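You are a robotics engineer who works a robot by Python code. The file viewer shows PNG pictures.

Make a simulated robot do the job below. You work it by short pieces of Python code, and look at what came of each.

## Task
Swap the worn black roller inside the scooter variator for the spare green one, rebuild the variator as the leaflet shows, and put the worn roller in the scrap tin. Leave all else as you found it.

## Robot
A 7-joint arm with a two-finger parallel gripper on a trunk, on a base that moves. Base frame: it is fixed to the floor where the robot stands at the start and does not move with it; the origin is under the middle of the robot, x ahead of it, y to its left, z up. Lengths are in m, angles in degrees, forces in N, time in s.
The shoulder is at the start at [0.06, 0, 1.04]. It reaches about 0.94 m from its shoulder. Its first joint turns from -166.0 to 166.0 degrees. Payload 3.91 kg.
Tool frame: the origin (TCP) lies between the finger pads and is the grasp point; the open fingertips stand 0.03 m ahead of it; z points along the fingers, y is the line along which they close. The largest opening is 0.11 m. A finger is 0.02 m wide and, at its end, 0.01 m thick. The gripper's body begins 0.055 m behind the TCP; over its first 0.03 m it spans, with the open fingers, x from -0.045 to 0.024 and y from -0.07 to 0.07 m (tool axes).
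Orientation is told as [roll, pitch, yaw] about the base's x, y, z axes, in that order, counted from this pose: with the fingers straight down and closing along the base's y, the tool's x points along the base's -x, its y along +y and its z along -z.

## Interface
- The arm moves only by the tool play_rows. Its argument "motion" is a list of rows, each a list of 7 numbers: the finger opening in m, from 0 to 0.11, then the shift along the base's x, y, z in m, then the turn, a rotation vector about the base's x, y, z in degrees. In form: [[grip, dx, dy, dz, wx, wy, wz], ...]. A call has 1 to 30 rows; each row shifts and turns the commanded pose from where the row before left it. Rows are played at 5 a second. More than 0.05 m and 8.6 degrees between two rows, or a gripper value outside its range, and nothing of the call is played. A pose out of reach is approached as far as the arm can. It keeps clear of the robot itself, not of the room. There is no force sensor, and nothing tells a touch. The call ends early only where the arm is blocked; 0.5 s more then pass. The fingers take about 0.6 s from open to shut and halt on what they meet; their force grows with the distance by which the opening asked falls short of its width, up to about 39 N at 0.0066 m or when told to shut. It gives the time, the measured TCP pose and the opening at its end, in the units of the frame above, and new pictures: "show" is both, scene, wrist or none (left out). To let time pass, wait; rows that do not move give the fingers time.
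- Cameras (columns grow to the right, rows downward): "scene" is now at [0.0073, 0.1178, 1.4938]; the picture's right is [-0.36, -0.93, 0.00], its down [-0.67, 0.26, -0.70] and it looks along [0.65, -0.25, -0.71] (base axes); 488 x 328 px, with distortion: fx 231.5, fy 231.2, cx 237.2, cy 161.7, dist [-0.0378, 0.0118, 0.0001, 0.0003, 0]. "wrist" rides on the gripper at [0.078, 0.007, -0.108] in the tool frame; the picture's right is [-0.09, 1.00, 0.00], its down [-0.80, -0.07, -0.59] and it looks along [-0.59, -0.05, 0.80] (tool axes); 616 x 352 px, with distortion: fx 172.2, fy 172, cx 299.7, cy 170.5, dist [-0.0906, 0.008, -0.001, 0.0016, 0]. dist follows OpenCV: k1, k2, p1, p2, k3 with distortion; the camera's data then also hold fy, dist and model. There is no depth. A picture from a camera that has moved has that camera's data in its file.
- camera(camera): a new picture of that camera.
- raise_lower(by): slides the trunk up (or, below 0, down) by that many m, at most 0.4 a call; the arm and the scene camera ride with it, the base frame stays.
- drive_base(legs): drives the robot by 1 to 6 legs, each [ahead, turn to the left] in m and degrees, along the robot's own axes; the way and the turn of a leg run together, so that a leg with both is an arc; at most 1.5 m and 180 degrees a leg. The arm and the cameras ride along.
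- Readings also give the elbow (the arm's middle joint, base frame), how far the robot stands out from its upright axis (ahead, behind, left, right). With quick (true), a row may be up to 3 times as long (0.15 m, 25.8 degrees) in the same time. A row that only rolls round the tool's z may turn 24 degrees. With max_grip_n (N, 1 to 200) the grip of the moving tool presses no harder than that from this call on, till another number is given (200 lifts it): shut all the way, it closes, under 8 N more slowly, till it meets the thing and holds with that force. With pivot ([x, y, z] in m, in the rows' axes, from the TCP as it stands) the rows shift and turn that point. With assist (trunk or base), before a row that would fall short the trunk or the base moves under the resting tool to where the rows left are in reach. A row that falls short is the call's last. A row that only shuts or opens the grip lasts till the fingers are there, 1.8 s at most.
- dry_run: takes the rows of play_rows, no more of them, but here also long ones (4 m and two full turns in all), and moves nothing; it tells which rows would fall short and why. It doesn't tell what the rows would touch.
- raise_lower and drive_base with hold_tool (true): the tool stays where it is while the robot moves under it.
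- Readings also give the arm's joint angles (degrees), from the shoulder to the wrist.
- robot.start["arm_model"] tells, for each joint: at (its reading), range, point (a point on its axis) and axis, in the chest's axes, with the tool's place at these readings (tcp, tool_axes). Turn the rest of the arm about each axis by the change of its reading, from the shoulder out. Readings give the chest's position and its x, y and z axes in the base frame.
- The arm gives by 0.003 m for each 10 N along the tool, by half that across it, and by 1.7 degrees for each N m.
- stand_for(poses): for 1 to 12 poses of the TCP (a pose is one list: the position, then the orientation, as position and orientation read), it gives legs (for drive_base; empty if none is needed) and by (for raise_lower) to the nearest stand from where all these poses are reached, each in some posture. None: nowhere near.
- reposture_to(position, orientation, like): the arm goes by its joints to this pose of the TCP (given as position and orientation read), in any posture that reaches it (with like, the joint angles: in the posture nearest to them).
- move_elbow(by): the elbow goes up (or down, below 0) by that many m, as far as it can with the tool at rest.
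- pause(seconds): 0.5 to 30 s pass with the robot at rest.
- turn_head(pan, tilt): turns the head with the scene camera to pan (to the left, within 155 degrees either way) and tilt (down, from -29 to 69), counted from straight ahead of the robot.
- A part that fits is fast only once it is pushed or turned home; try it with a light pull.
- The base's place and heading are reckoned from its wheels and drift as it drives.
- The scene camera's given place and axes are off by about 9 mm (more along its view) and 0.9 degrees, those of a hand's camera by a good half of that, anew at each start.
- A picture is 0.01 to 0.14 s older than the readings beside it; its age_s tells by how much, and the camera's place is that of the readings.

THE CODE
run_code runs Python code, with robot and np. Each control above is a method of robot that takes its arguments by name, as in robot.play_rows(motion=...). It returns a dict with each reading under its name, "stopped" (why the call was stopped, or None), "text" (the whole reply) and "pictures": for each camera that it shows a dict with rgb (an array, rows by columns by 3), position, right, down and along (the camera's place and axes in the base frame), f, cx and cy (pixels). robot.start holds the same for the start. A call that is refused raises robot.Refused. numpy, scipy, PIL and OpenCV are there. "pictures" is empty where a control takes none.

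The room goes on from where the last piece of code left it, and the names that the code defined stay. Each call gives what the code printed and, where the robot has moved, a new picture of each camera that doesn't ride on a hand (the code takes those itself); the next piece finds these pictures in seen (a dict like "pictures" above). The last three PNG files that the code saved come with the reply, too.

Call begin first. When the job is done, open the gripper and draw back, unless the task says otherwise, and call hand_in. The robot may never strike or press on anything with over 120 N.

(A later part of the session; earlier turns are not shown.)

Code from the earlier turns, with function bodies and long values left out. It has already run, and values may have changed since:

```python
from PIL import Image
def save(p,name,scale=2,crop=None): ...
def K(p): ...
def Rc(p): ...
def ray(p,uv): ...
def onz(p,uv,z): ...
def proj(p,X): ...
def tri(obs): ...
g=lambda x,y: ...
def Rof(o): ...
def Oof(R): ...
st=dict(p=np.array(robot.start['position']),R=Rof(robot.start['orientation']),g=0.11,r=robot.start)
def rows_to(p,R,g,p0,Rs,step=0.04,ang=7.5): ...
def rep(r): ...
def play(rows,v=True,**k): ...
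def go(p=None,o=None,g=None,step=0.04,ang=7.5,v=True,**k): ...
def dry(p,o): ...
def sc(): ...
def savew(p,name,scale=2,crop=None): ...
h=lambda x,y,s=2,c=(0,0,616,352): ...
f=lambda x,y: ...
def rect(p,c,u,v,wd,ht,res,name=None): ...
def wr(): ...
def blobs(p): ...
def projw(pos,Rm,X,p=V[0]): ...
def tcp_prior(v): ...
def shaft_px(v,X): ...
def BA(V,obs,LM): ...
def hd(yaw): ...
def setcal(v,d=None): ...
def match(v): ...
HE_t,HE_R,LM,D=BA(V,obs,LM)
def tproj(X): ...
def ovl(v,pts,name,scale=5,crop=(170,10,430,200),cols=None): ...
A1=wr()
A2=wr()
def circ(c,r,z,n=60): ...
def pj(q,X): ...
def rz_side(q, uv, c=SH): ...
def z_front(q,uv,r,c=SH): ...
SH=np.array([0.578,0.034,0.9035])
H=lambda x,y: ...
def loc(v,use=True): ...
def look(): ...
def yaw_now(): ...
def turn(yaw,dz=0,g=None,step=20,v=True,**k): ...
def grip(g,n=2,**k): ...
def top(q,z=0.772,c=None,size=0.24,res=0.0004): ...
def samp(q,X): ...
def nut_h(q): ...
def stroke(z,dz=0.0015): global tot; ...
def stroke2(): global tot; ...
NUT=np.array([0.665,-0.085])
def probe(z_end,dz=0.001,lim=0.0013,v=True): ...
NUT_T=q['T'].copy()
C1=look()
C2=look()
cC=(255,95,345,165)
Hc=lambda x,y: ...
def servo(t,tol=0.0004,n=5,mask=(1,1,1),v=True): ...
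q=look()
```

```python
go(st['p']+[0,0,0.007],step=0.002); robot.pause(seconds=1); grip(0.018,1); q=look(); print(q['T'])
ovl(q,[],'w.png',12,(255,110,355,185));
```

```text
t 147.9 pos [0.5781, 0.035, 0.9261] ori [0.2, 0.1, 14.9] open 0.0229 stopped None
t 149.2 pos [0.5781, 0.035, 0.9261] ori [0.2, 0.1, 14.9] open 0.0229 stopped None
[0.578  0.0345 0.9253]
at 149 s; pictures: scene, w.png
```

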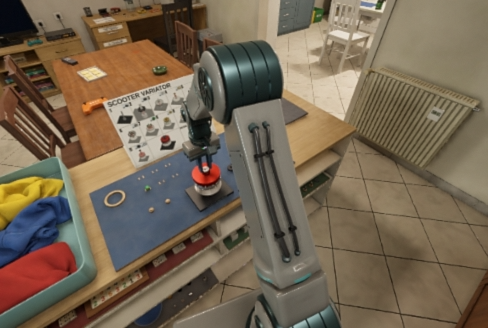

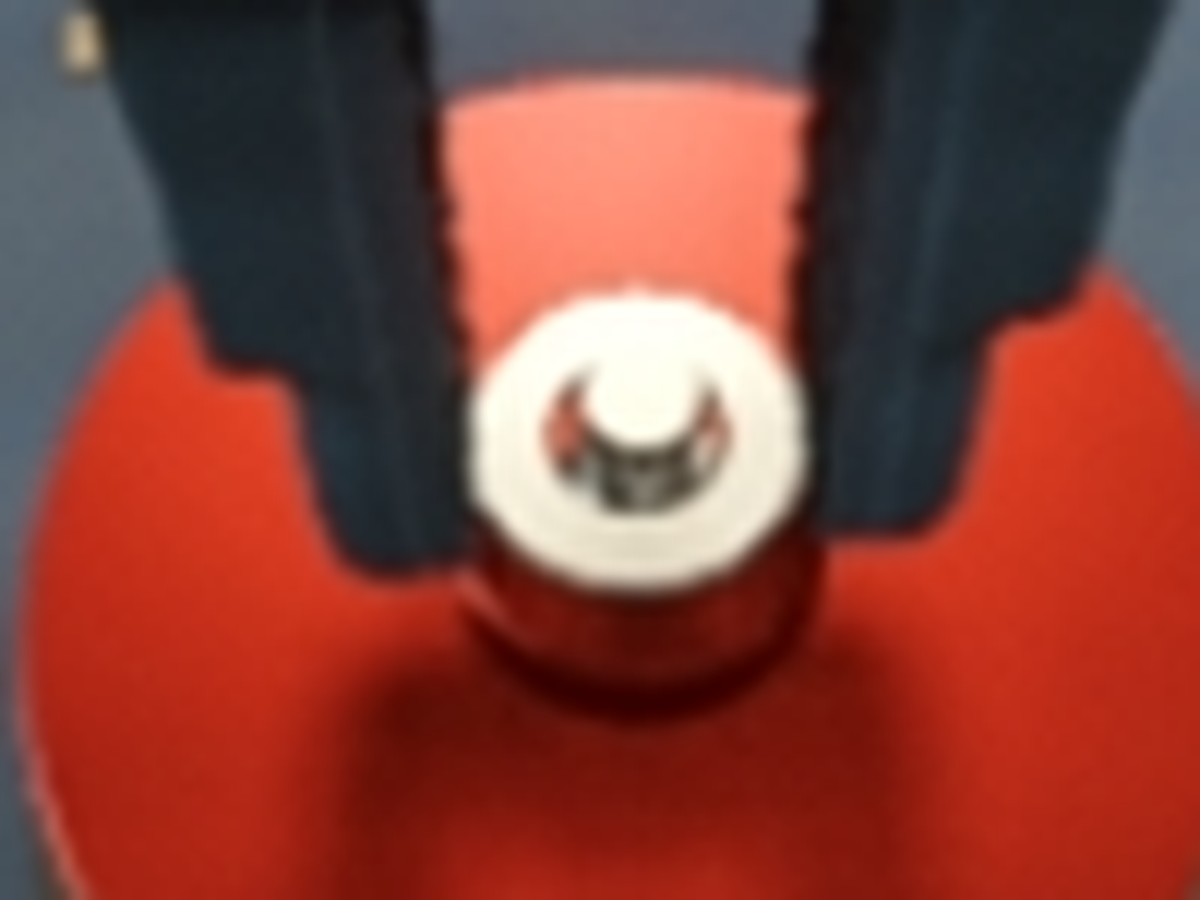

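```python
a1,a2=loc(A1),loc(A2); c4=(140,0,460,210)
for u,w_ in (((782,347),(1027,745)),((491,372),(604,808))): print(tri([(a1,h(*u,4,c4)),(a2,h(*w_,4,c4))]))
go(st['p']+[0,0,0.02],step=0.004,v=False)
P0=LM['p0']
go([P0[0],P0[1],0.945],step=0.015,v=False); turn(105,step=10,v=False)
go([P0[0],P0[1],0.835],step=0.015); q=look(); print(q['T'],q.get('n'))
ovl(q,[pj(q,circ(P0,.0085,.770,30)),pj(q,circ(P0,.005,.773,20))],'w.png',12,(255,100,355,185));
```

```text
(array([0.5887, 0.193 , 0.773 ]), [0.0002, 0.0002])
(array([0.5711, 0.2556, 0.7716]), [0.0003, 0.0003])
t 157.3 pos [0.5917, -0.1024, 0.836] ori [0.1, 0.0, 104.9] open 0.0229 stopped None
[ 0.5918 -0.1019  0.8356] 1
at 157 s; pictures: scene, w.png
```

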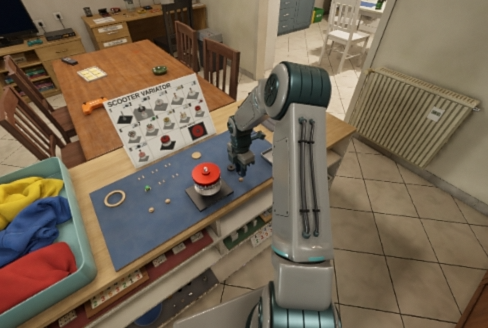

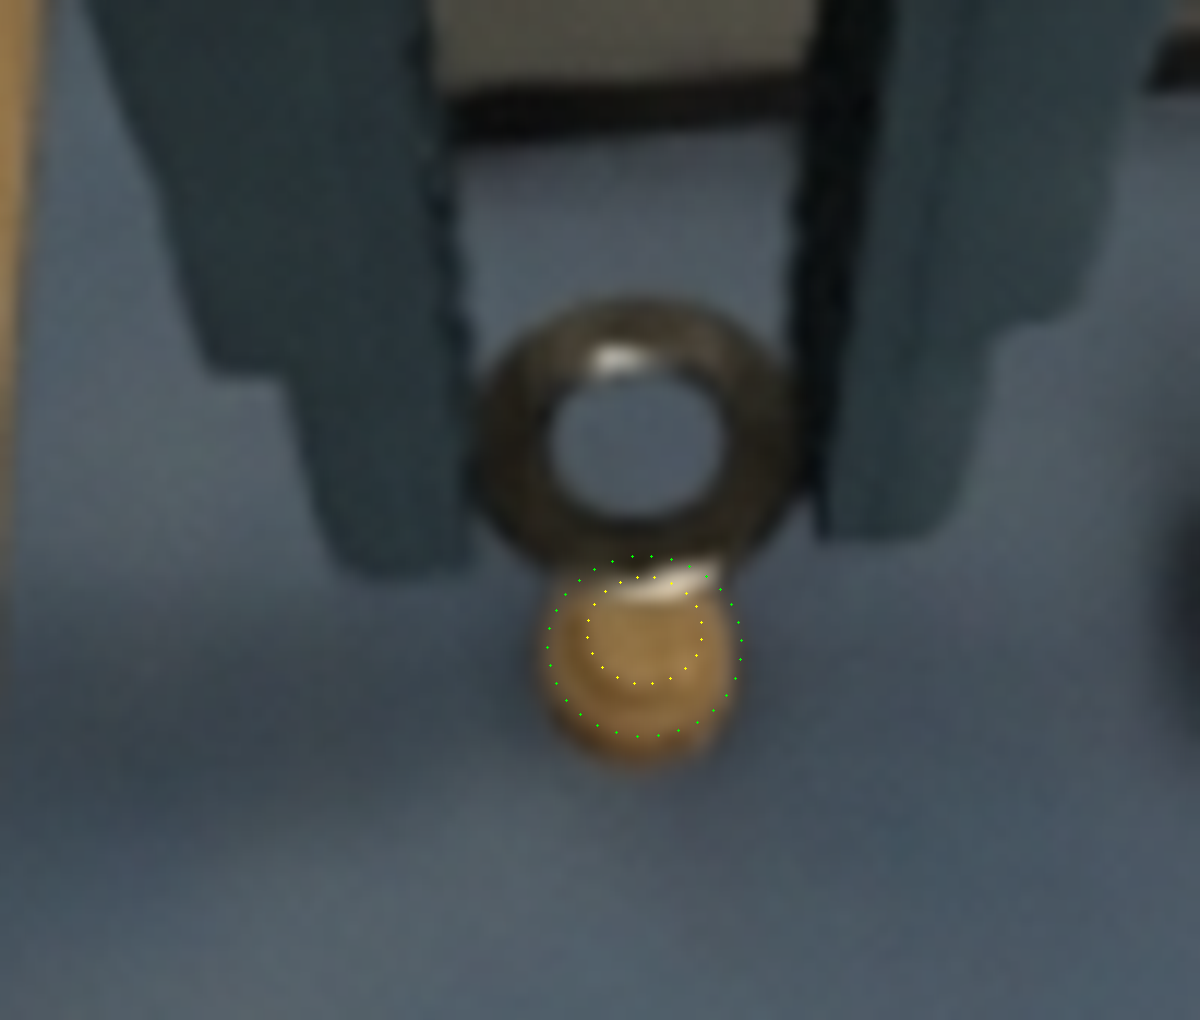

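```python
go([P0[0],P0[1],0.808],step=0.008,v=False); q=servo([P0[0]-0.0002,P0[1],0.805],tol=0.0003)
ovl(q,[pj(q,circ(P0,.0085,.7695,30)),pj(q,circ(P0,.005,.7725,20))],'w.png',12,(255,110,355,185));
```

```text
servo 4 [ 0.593  -0.1014  0.805 ] err [-1.2406 -0.3229 -0.0362] cmd [ 0.592  -0.1019  0.8038]
at 161 s; pictures: scene, w.png
```

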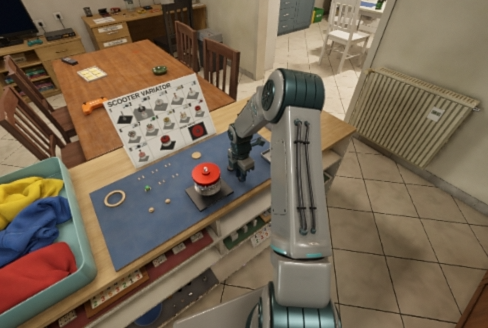

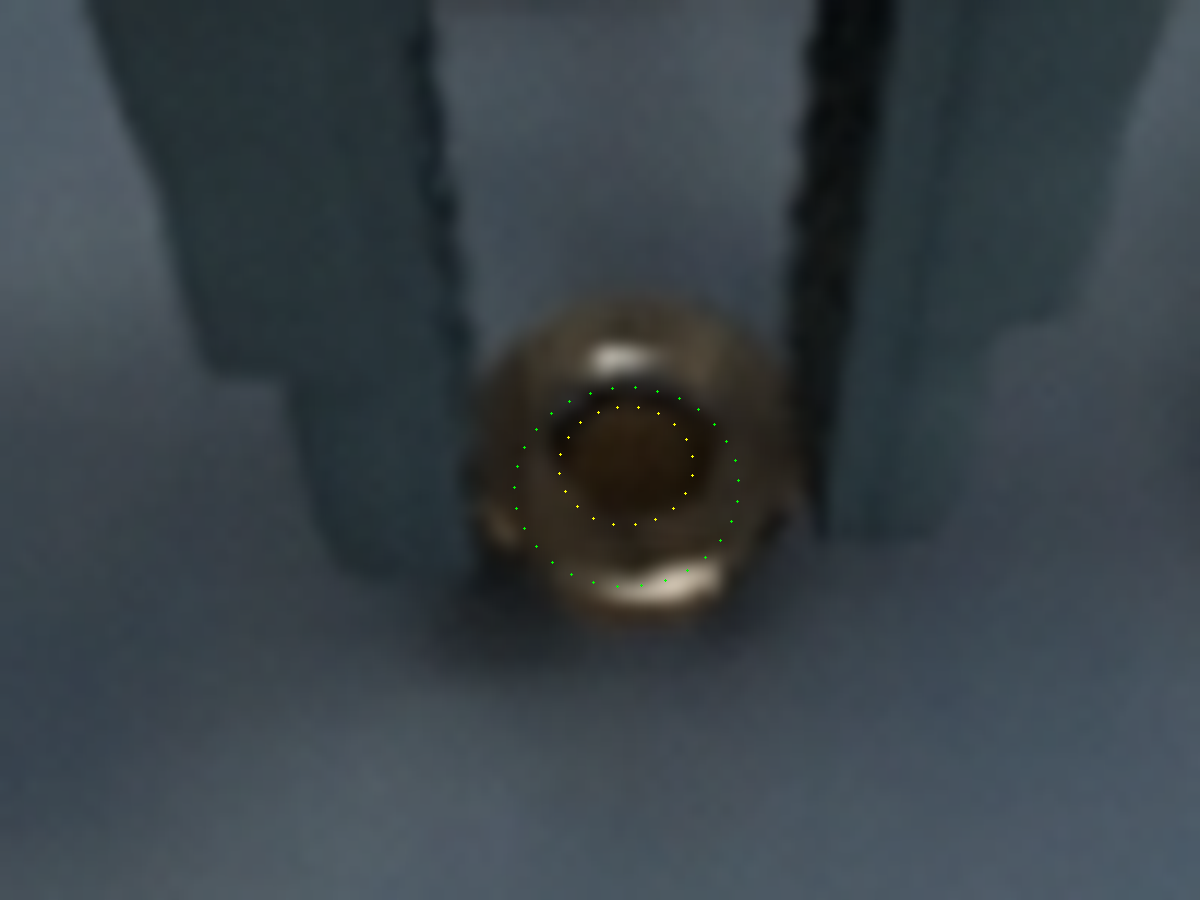

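```python
go(st['p']-[0,0,0.004],step=0.001); q=look(); print(q['T'])
def bright(q,g=0.6):
    z=dict(q); z['rgb']=(255*(q['rgb']/255.)**g).astype('u1'); return z
ovl(bright(q),[],'w.png',12,(255,110,355,185));
```

```text
t 162.0 pos [0.5917, -0.1007, 0.8003] ori [0.1, 0.1, 104.9] open 0.0229 stopped None
[ 0.592  -0.1007  0.8005]
at 162 s; pictures: scene, w.png
```

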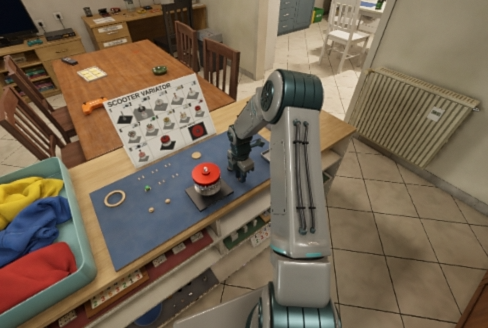

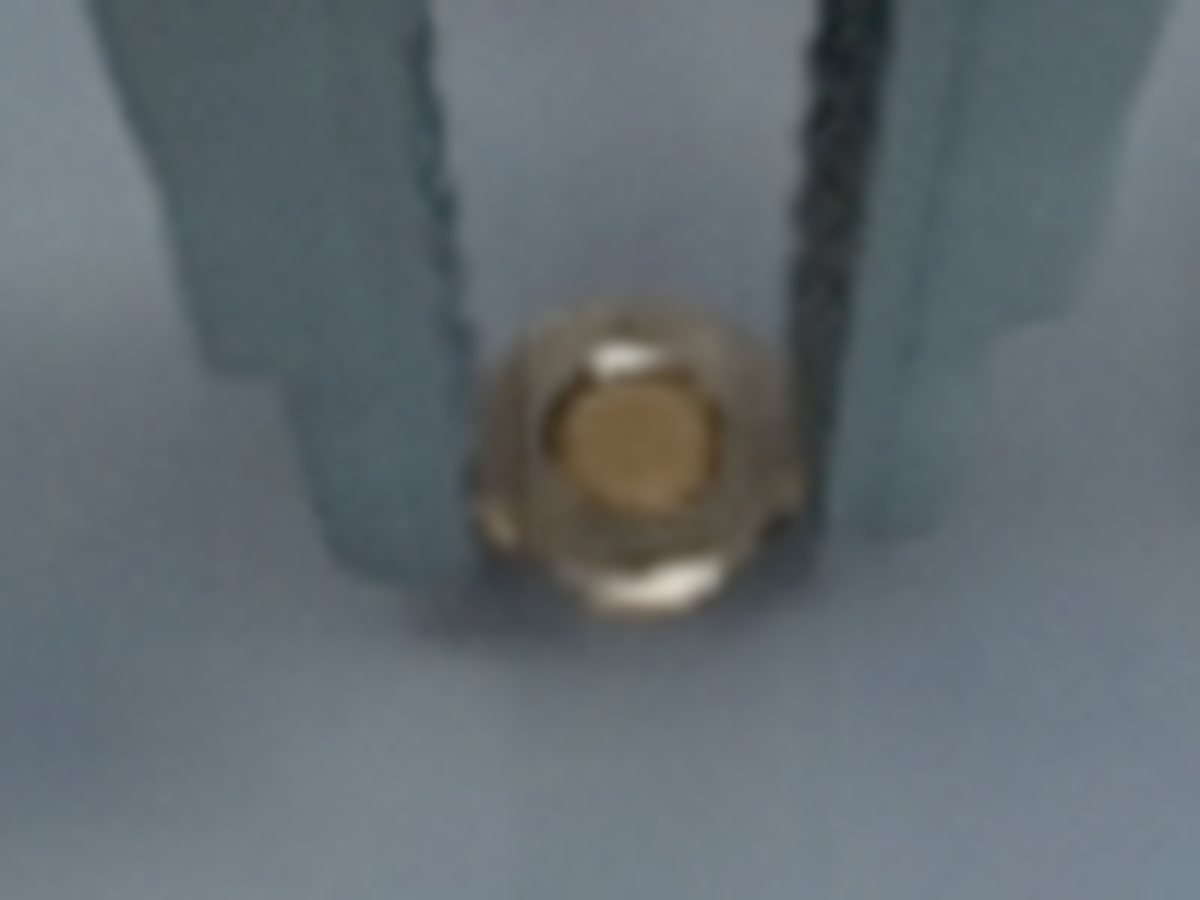

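```python
go(st['p']-[0,0,0.001]); q=look(); WASH_T=q['T'].copy(); WASH_C=st['p'].copy(); print(WASH_T)
grip(0.036,2); qa=look(); go(st['p']+[0,0,0.03],step=0.01,v=False); qb=look()
Image.fromarray(np.hstack([ovl(bright(x),[],None,8,(265,100,345,185)) for x in (qa,qb)])).save('w.png')
go([P0[0],P0[1],0.95],v=False); turn(15,v=False); go([SH[0],SH[1],0.95],g=0.045,v=False); go([SH[0],SH[1],0.912],step=0.01,v=False)
q=servo([SH[0],SH[1],0.9098]); ovl(q,[pj(q,circ(SH,.0147,.887)),pj(q,circ(SH,.004,.903,20))],'w2.png',8,(230,80,380,185));
```

```text
t 162.7 pos [0.5914, -0.1013, 0.8001] ori [0.1, 0.0, 104.9] open 0.0229 stopped None
[ 0.5911 -0.1013  0.8   ]
t 163.4 pos [0.5915, -0.1012, 0.7999] ori [0.1, 0.0, 104.9] open 0.0358 stopped None
servo 4 [0.5778 0.0338 0.9097] err [0.1697 0.2416 0.097 ] cmd [0.5787 0.0337 0.9096]
at 172 s; pictures: scene, w.png, w2.png
```

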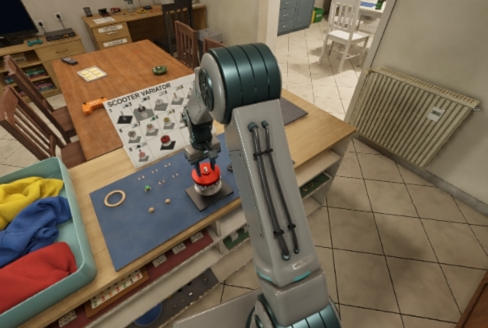

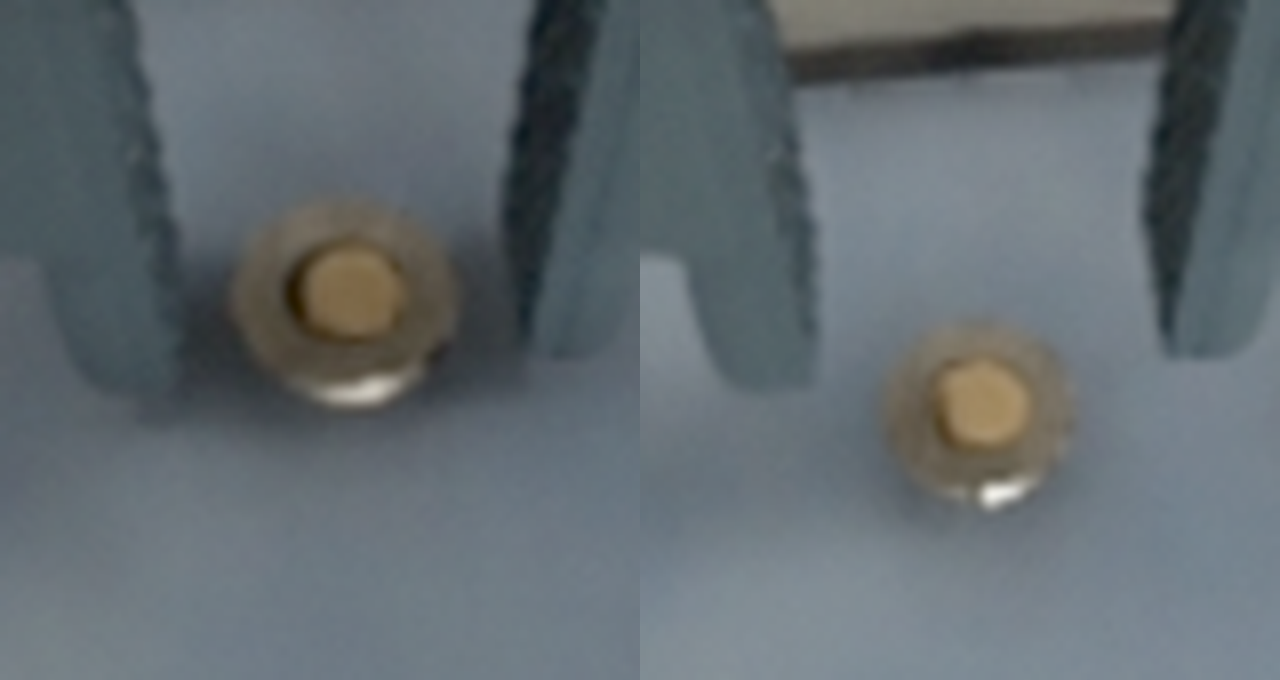

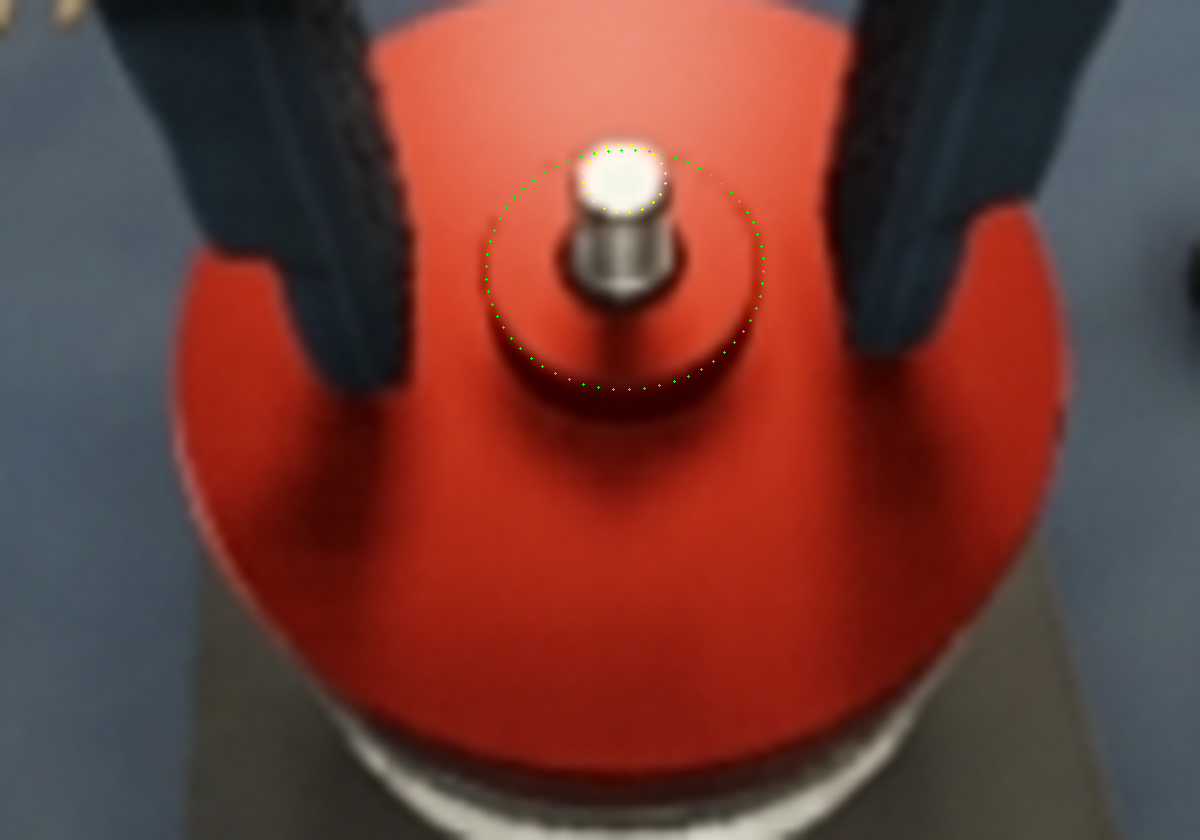

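```python
grip(0.0,2,max_grip_n=25); COV0=look(); print(COV0['T'])
go(st['p']+[0,0,0.005],step=0.0015); q=look(); print(q['T'])
Image.fromarray(np.hstack([ovl(x,[],None,5,(240,50,375,185)) for x in (COV0,q)])).save('w.png')
```

```text
t 173.1 pos [0.5787, 0.0349, 0.9104] ori [0.1, -0.1, 15.0] open 0.0294 stopped None
[0.5785 0.034  0.9098]
t 174.3 pos [0.5779, 0.0337, 0.9168] ori [0.2, -0.1, 15.0] open 0.0294 stopped None
[0.5783 0.0336 0.9156]
at 174 s; pictures: scene, w.png
```

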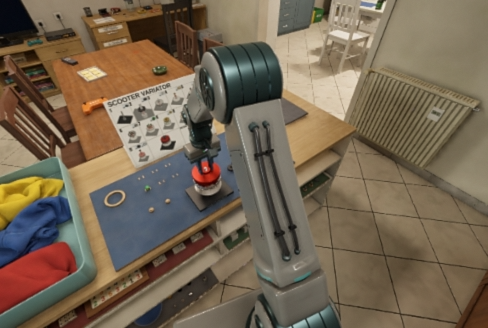

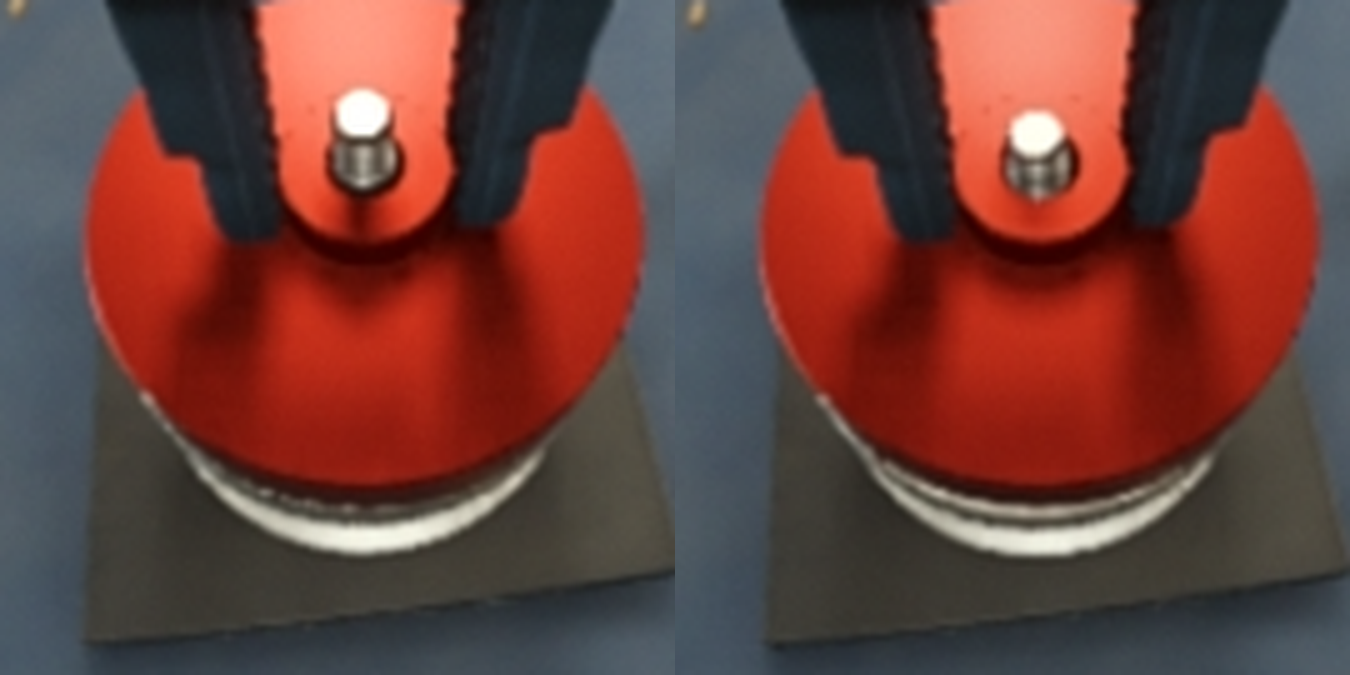

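```python
go(st['p']+[0,0,0.03],step=0.004,v=False); go(st['p']+[0,0,0.045],step=0.01,v=False); q=look(); savew(q,'w.png',5,(190,10,430,200))
COV=np.array([0.745,-0.165])
go([*COV,st['p'][2]],step=0.025,v=False); go([*COV,0.84],step=0.025,v=False); go([*COV,0.820],step=0.006,v=False)
q=probe(0.808,lim=0.0012); savew(q,'w2.png',2)
```

```text
[(np.float64(0.82), np.float64(0.8213)), (np.float64(0.819), np.float64(0.8213)), (np.float64(0.818), np.float64(0.8203)), (np.float64(0.817), np.float64(0.8181)), (np.float64(0.816), np.float64(0.8167)), (np.float64(0.815), np.float64(0.8173)), (np.float64(0.814), np.float64(0.8155)), (np.float64(0.813), np.float64(0.8142)), (np.float64(0.812), np.float64(0.8142)), (np.float64(0.811), np.float64(0.8127)), (np.float64(0.81), np.float64(0.8129))]
at 188 s; pictures: scene, w.png, w2.png
```

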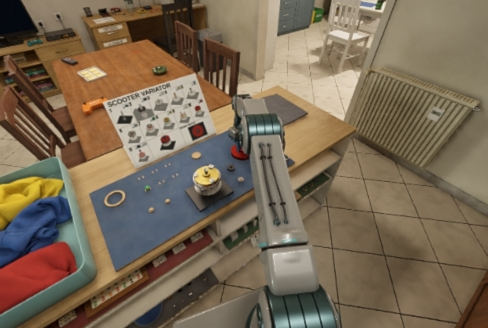

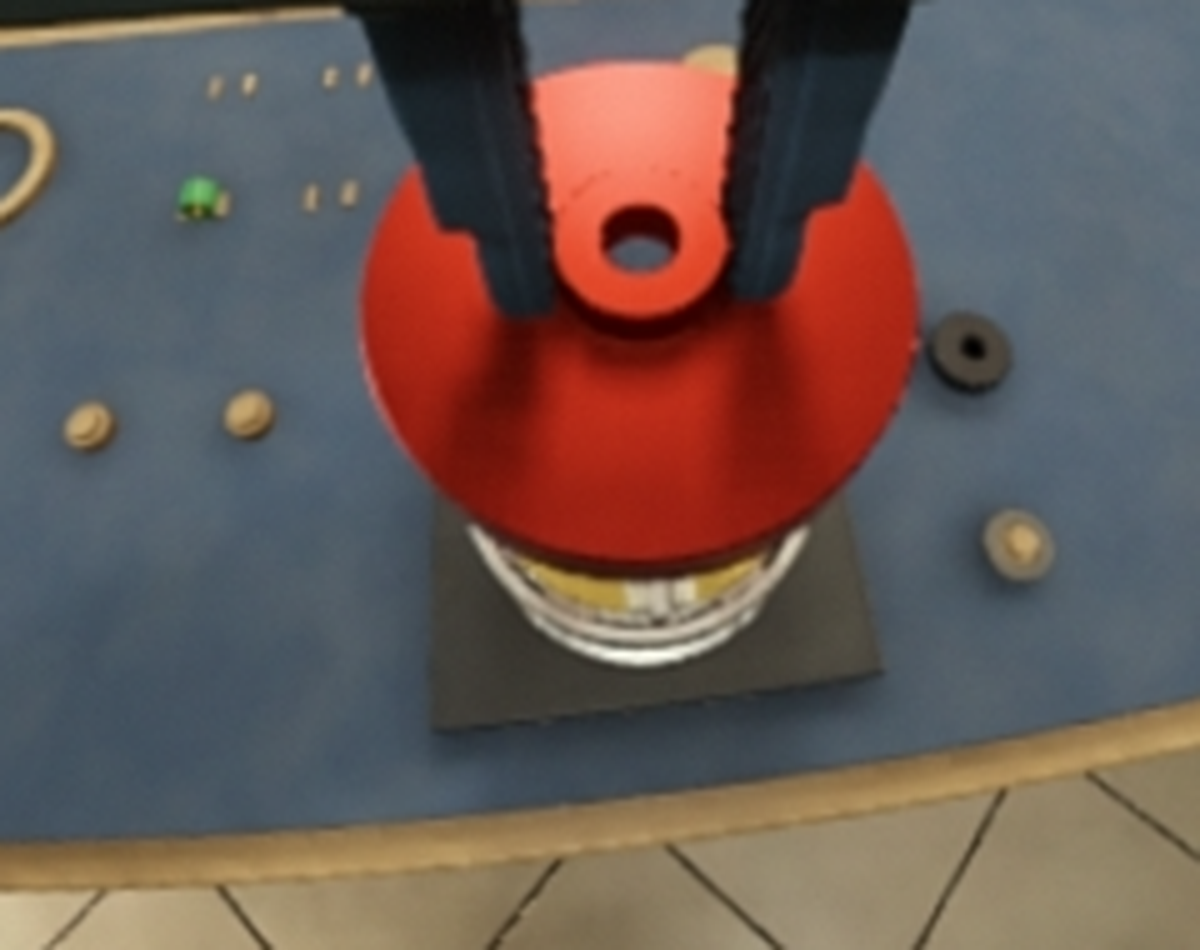

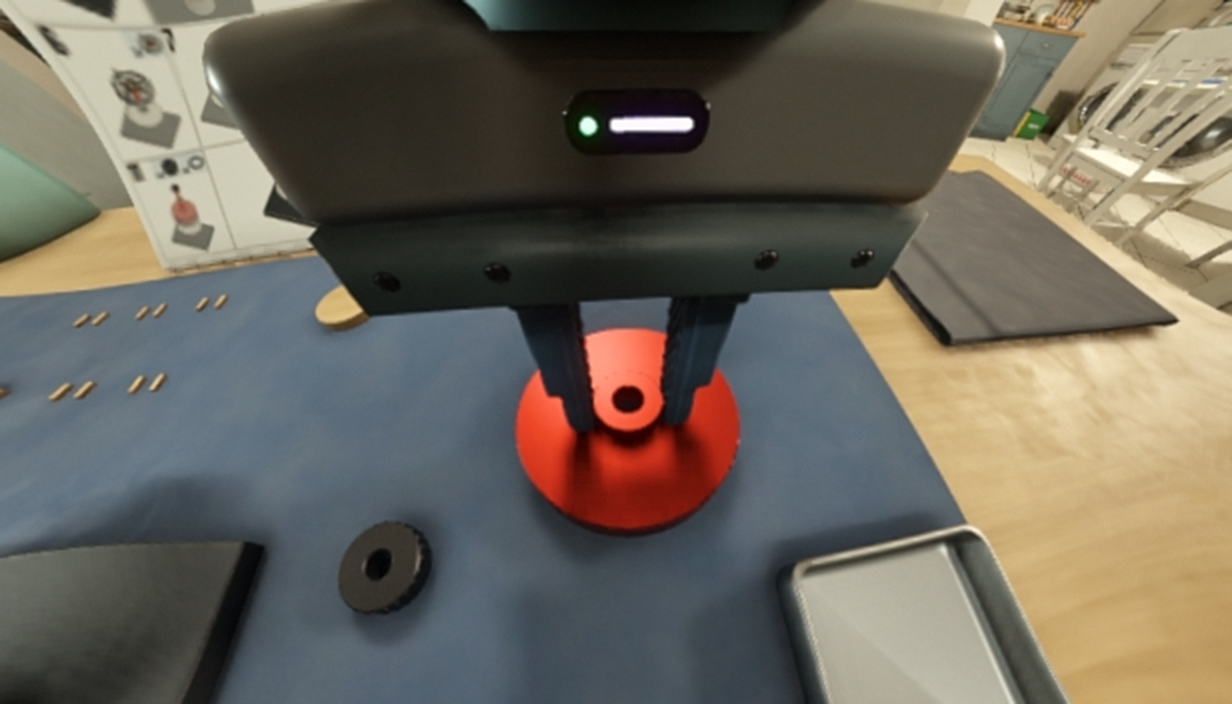

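```python
go(st['p']+[0,0,0.0015],v=False); q=look(); COV_T=q['T'].copy(); COV_C=st['p'].copy(); print(COV_T,COV_C)
grip(0.05,2,v=False); go(st['p']+[0,0,0.03],step=0.01,v=False); go([*COV,0.96],v=False)
del LM['p0']
go([SH[0],SH[1],0.96],g=0.11,v=False)
go(np.array([SH[0],SH[1],0.925])+0.02*hd(15),[0,15,15],step=0.02); E1=look(); savew(E1,'w.png',8,(225,40,395,200))
go(np.array([SH[0],SH[1],0.94]),[0,-10,15],step=0.02,v=False)
go(np.array([SH[0],SH[1],0.915])-0.01*hd(15),[0,-35,15],step=0.02); E2=look(); savew(E2,'w2.png',8,(225,40,395,200))
```

```text
[ 0.7439 -0.1659  0.8131] [ 0.745  -0.165   0.8115]
t 193.8 pos [0.5969, 0.0387, 0.926] ori [-0.2, 15.2, 14.9] open 0.1099 stopped None
t 196.3 pos [0.5674, 0.0312, 0.9162] ori [0.0, -35.2, 15.0] open 0.1099 stopped None
at 196 s; pictures: scene, w.png, w2.png
```

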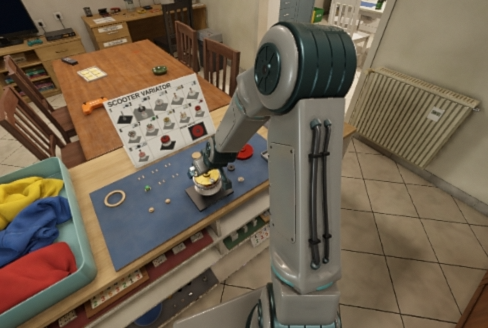

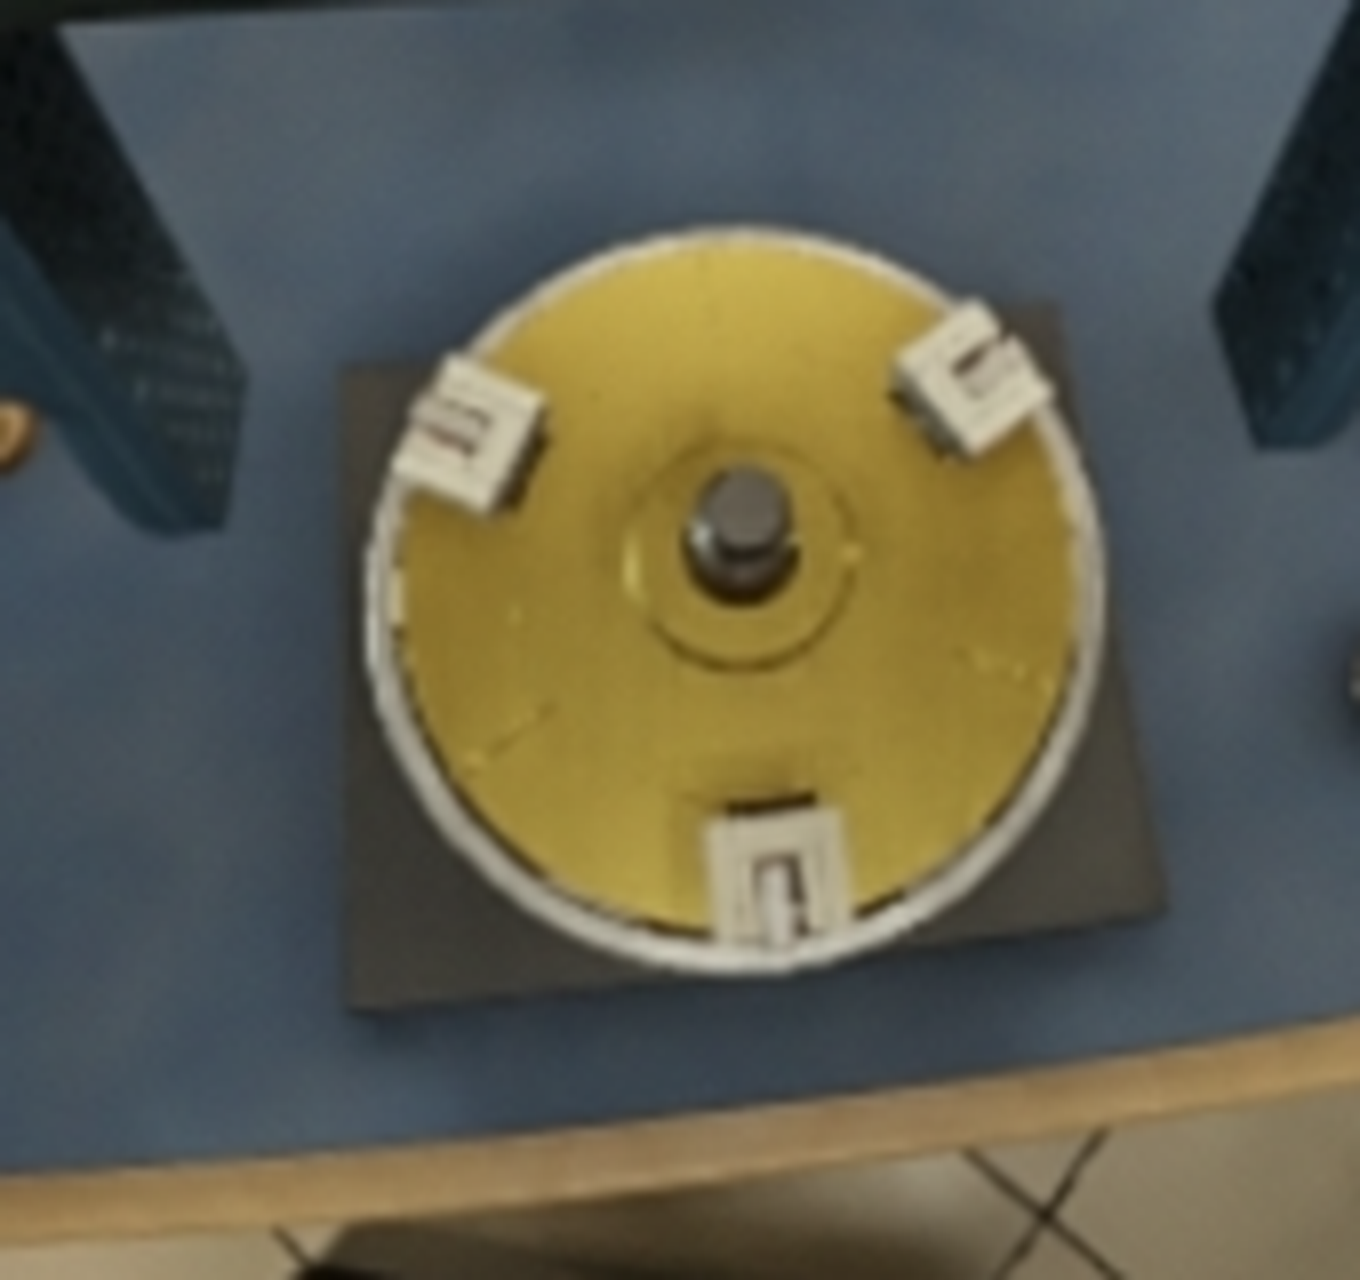

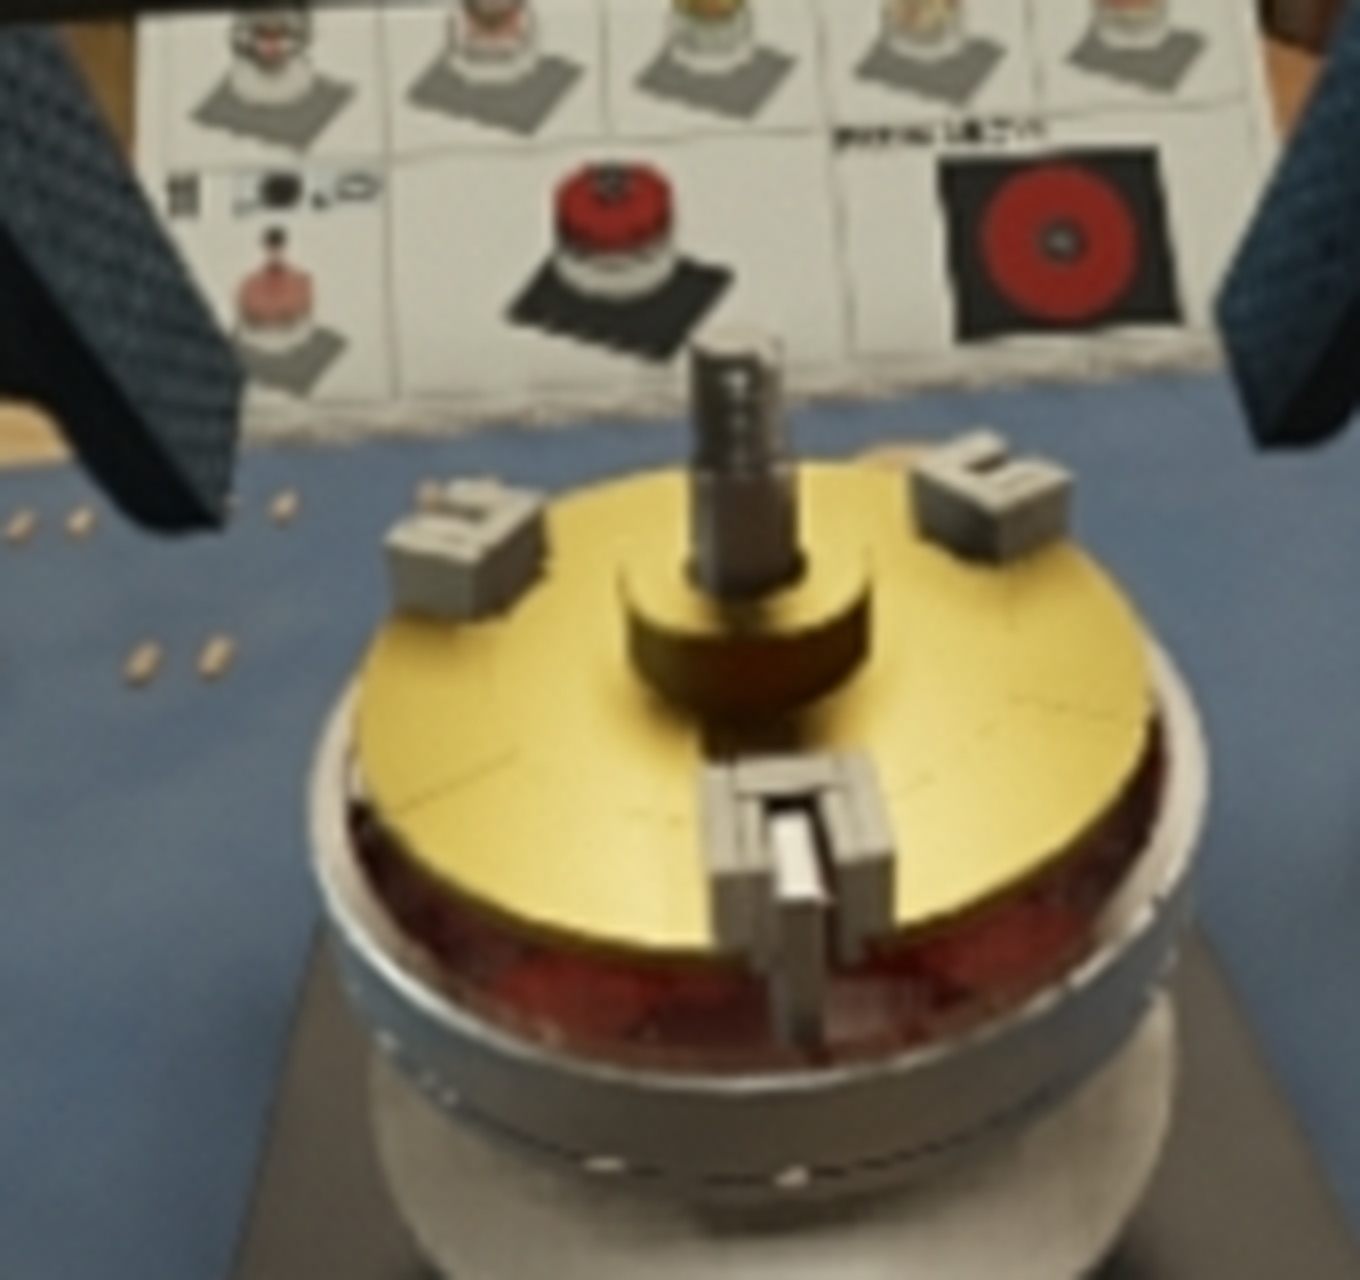

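```python
cE=(225,40,395,200);He=lambda x,y:h(x,y,8,cE)
def pol(X): d=X[:2]-SH[:2]; return 'r %.4f a %.1f z %.4f'%(np.hypot(*d),np.degrees(np.arctan2(d[1],d[0])),X[2])
for n,a,b in [('n_inL',(706,817),(703,765)),('n_inR',(842,806),(868,752)),('n_outL',(718,944),(712,868)),('n_outR',(854,930),(893,851)),('post_in',(775,868),(790,812)),('post_out',(782,945),(802,897)),('L_in',(490,515),(472,565)),('L_in2',(546,400),(545,500)),('L_out',(392,465),(387,541)),('R_in',(972,456),(998,511)),('R_in2',(893,358),(912,470)),('R_out',(1054,392),(1072,478))]:
    X,e=tri([(E1,He(*a)),(E2,He(*b))]); print(n,X,pol(X),e)
print('hubL',rz_side(E2,He(622,590)),rz_side(E2,He(872,575)),'hubtop',z_front(E2,He(750,638),.014),'hubbot',z_front(E2,He(750,722),.014))
print('plate',rz_side(E2,He(355,720)),rz_side(E2,He(1152,680)),'rim',rz_side(E2,He(310,800)),rz_side(E2,He(1210,770)))
print('plate front',z_front(E2,He(690,950),.0445),z_front(E2,He(690,965),.0445),'rim front',z_front(E2,He(750,1090),.049))
print('shaft',rz_side(E2,He(694,520)),rz_side(E2,He(799,515)),z_front(E2,He(745,478),.006))
Image.fromarray(top(E1,0.871,size=0.11,res=0.0001)).save('w.png')
```

```text
n_inL [0.5477 0.0326 0.8745] r 0.0304 a -177.4 z 0.8745 [0.0002, 0.0002]
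n_inR [0.5515 0.0177 0.8744] r 0.0311 a -148.4 z 0.8744 [0.0003, 0.0003]
n_outL [0.5346 0.0287 0.8753] r 0.0437 a -173.1 z 0.8753 [0.0001, 0.0001]
n_outR [0.5386 0.0142 0.8752] r 0.0441 a -153.3 z 0.8752 [0.0002, 0.0002]
post_in [0.5435 0.0239 0.8738] r 0.0359 a -163.6 z 0.8738 [0.0, 0.0]
post_out [0.5354 0.0215 0.8724] r 0.0443 a -163.7 z 0.8724 [0.0, 0.0]
L_in [0.577  0.0659 0.8748] r 0.0319 a 91.9 z 0.8748 [0.0003, 0.0003]
L_in2 [0.5925 0.0625 0.8748] r 0.0320 a 63.1 z 0.8748 [0.0003, 0.0003]
L_out [0.5809 0.0789 0.8745] r 0.0450 a 86.3 z 0.8745 [0.0003, 0.0003]
R_in [0.5954 0.0078 0.8749] r 0.0315 a -56.3 z 0.8749 [0.0001, 0.0001]
R_in2 [0.6068 0.0192 0.8737] r 0.0324 a -27.2 z 0.8737 [0.0004, 0.0004]
R_out [ 0.6058 -0.0014  0.8742] r 0.0450 a -51.8 z 0.8742 [0.0002, 0.0002]
hubL (np.float64(0.0141), np.float64(0.8753)) (np.float64(0.0133), np.float64(0.8753)) hubtop 0.8768 hubbot 0.8666
plate (np.float64(0.0434), np.float64(0.8696)) (np.float64(0.0432), np.float64(0.8686)) rim (np.float64(0.0491), np.float64(0.8632)) (np.float64(0.0497), np.float64(0.8603))
plate front 0.8673 0.8656 rim front 0.8565
shaft (np.float64(0.0057), np.float64(0.8827)) (np.float64(0.0056), np.float64(0.8826)) 0.8905
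at 196 s; pictures: w.png
```

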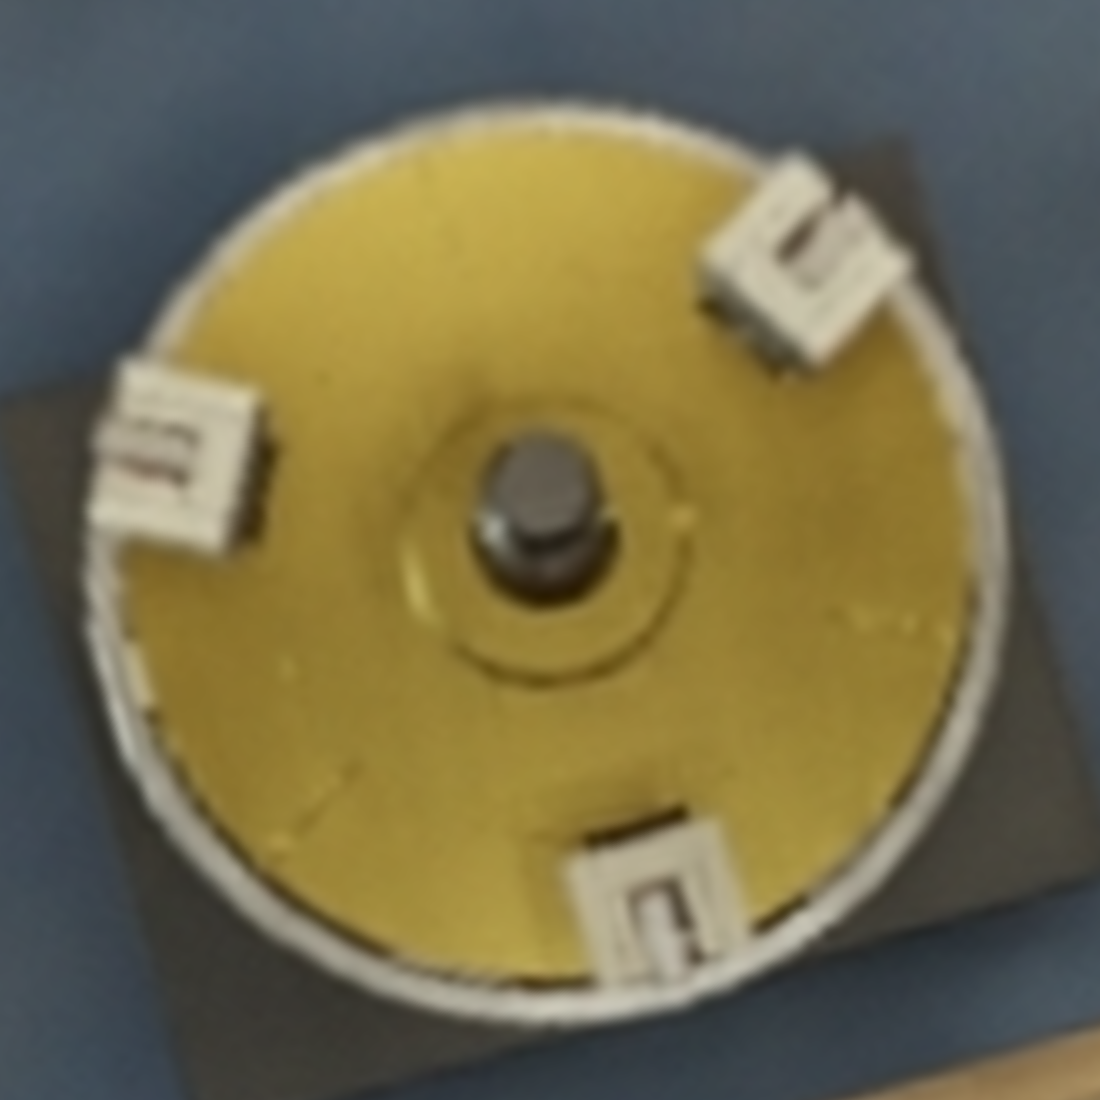

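```python
def seg(a,b,n=8): return np.linspace(a,b,n)
def box(c,a,r0,r1,w,z,n=8):
    u=hd(a);t=hd(a+90);C=np.array([c[0],c[1],z]); P=[C+u*r0-t*w/2,C+u*r0+t*w/2,C+u*r1+t*w/2,C+u*r1-t*w/2]
    return np.vstack([seg(P[i],P[(i+1)%4],n) for i in range(4)])
SA=[-163.2,76.9,-43.0]; RS=0.0369
def spos(a,z,r=RS): return np.array([SH[0],SH[1],z])+hd(a)*r
go(np.array([SH[0],SH[1],0.95]),[0,0,15],step=0.02,v=False); st['yaw']=15
turn(SA[0]+180,g=0.03,v=False); go(spos(SA[0],0.95),v=False); go(spos(SA[0],0.912),step=0.01,v=False)
q=servo(spos(SA[0],0.909)); print(q.get('n'))
def sov(q,a,name='w.png',dz=0): return ovl(q,[pj(q,box(SH,a,0.0302,0.0436,0.0153,0.8747+dz)),pj(q,box(SH,a,0.035,0.0445,0.003,0.873,5)),pj(q,circ(SH,.004,.903,20)),pj(q,circ(SH,.049,.8565,120))],name,12,(255,115,355,205))
sov(q,SA[0]);
```

```text
servo 4 [0.5424 0.0232 0.9092] err [ 0.2882  0.1334 -0.1622] cmd [0.543  0.0244 0.9074]
2
at 204 s; pictures: scene, w.png
```

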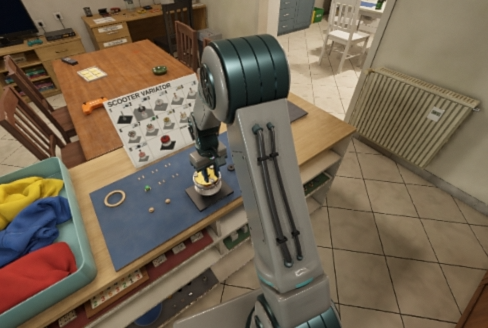

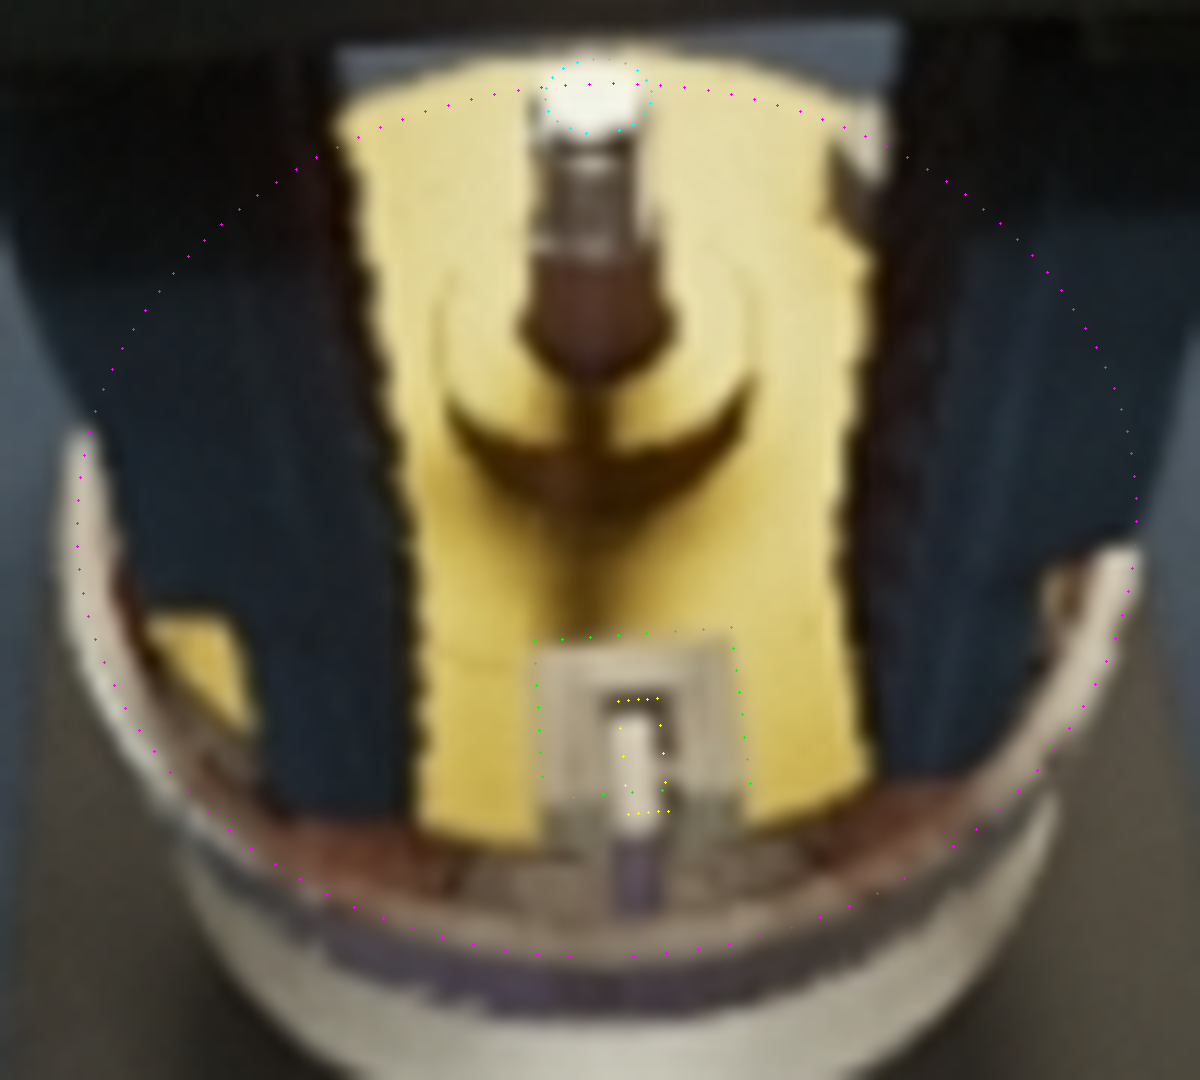

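```python
REF={}
def pick_slide(i):
    a=SA[i]; R={}
    go(st['p']-[0,0,0.009],step=0.004,v=False); R['open']=servo(spos(a,0.8988),n=3)
    grip(0.0,3,max_grip_n=7); R['grip']=look(); print(R['grip']['T'])
    go(st['p']+[0,0,0.003],step=0.001,v=False); R['up3']=look(); print(R['up3']['T'])
    REF[i]=R
    Image.fromarray(np.hstack([ovl(R[k],[],None,9,(280,110,330,180)) for k in ('open','grip','up3')])).save('w.png')
pick_slide(0)
```

```text
servo 2 [0.5419 0.0231 0.899 ] err [ 0.8047  0.1994 -0.1529] cmd [0.5432 0.0237 0.8978]
t 208.1 pos [0.542, 0.0234, 0.8987] ori [0.0, 0.1, 16.7] open 0.0153 stopped None
[0.5421 0.0233 0.8987]
[0.5421 0.0226 0.9013]
at 209 s; pictures: scene, w.png
```

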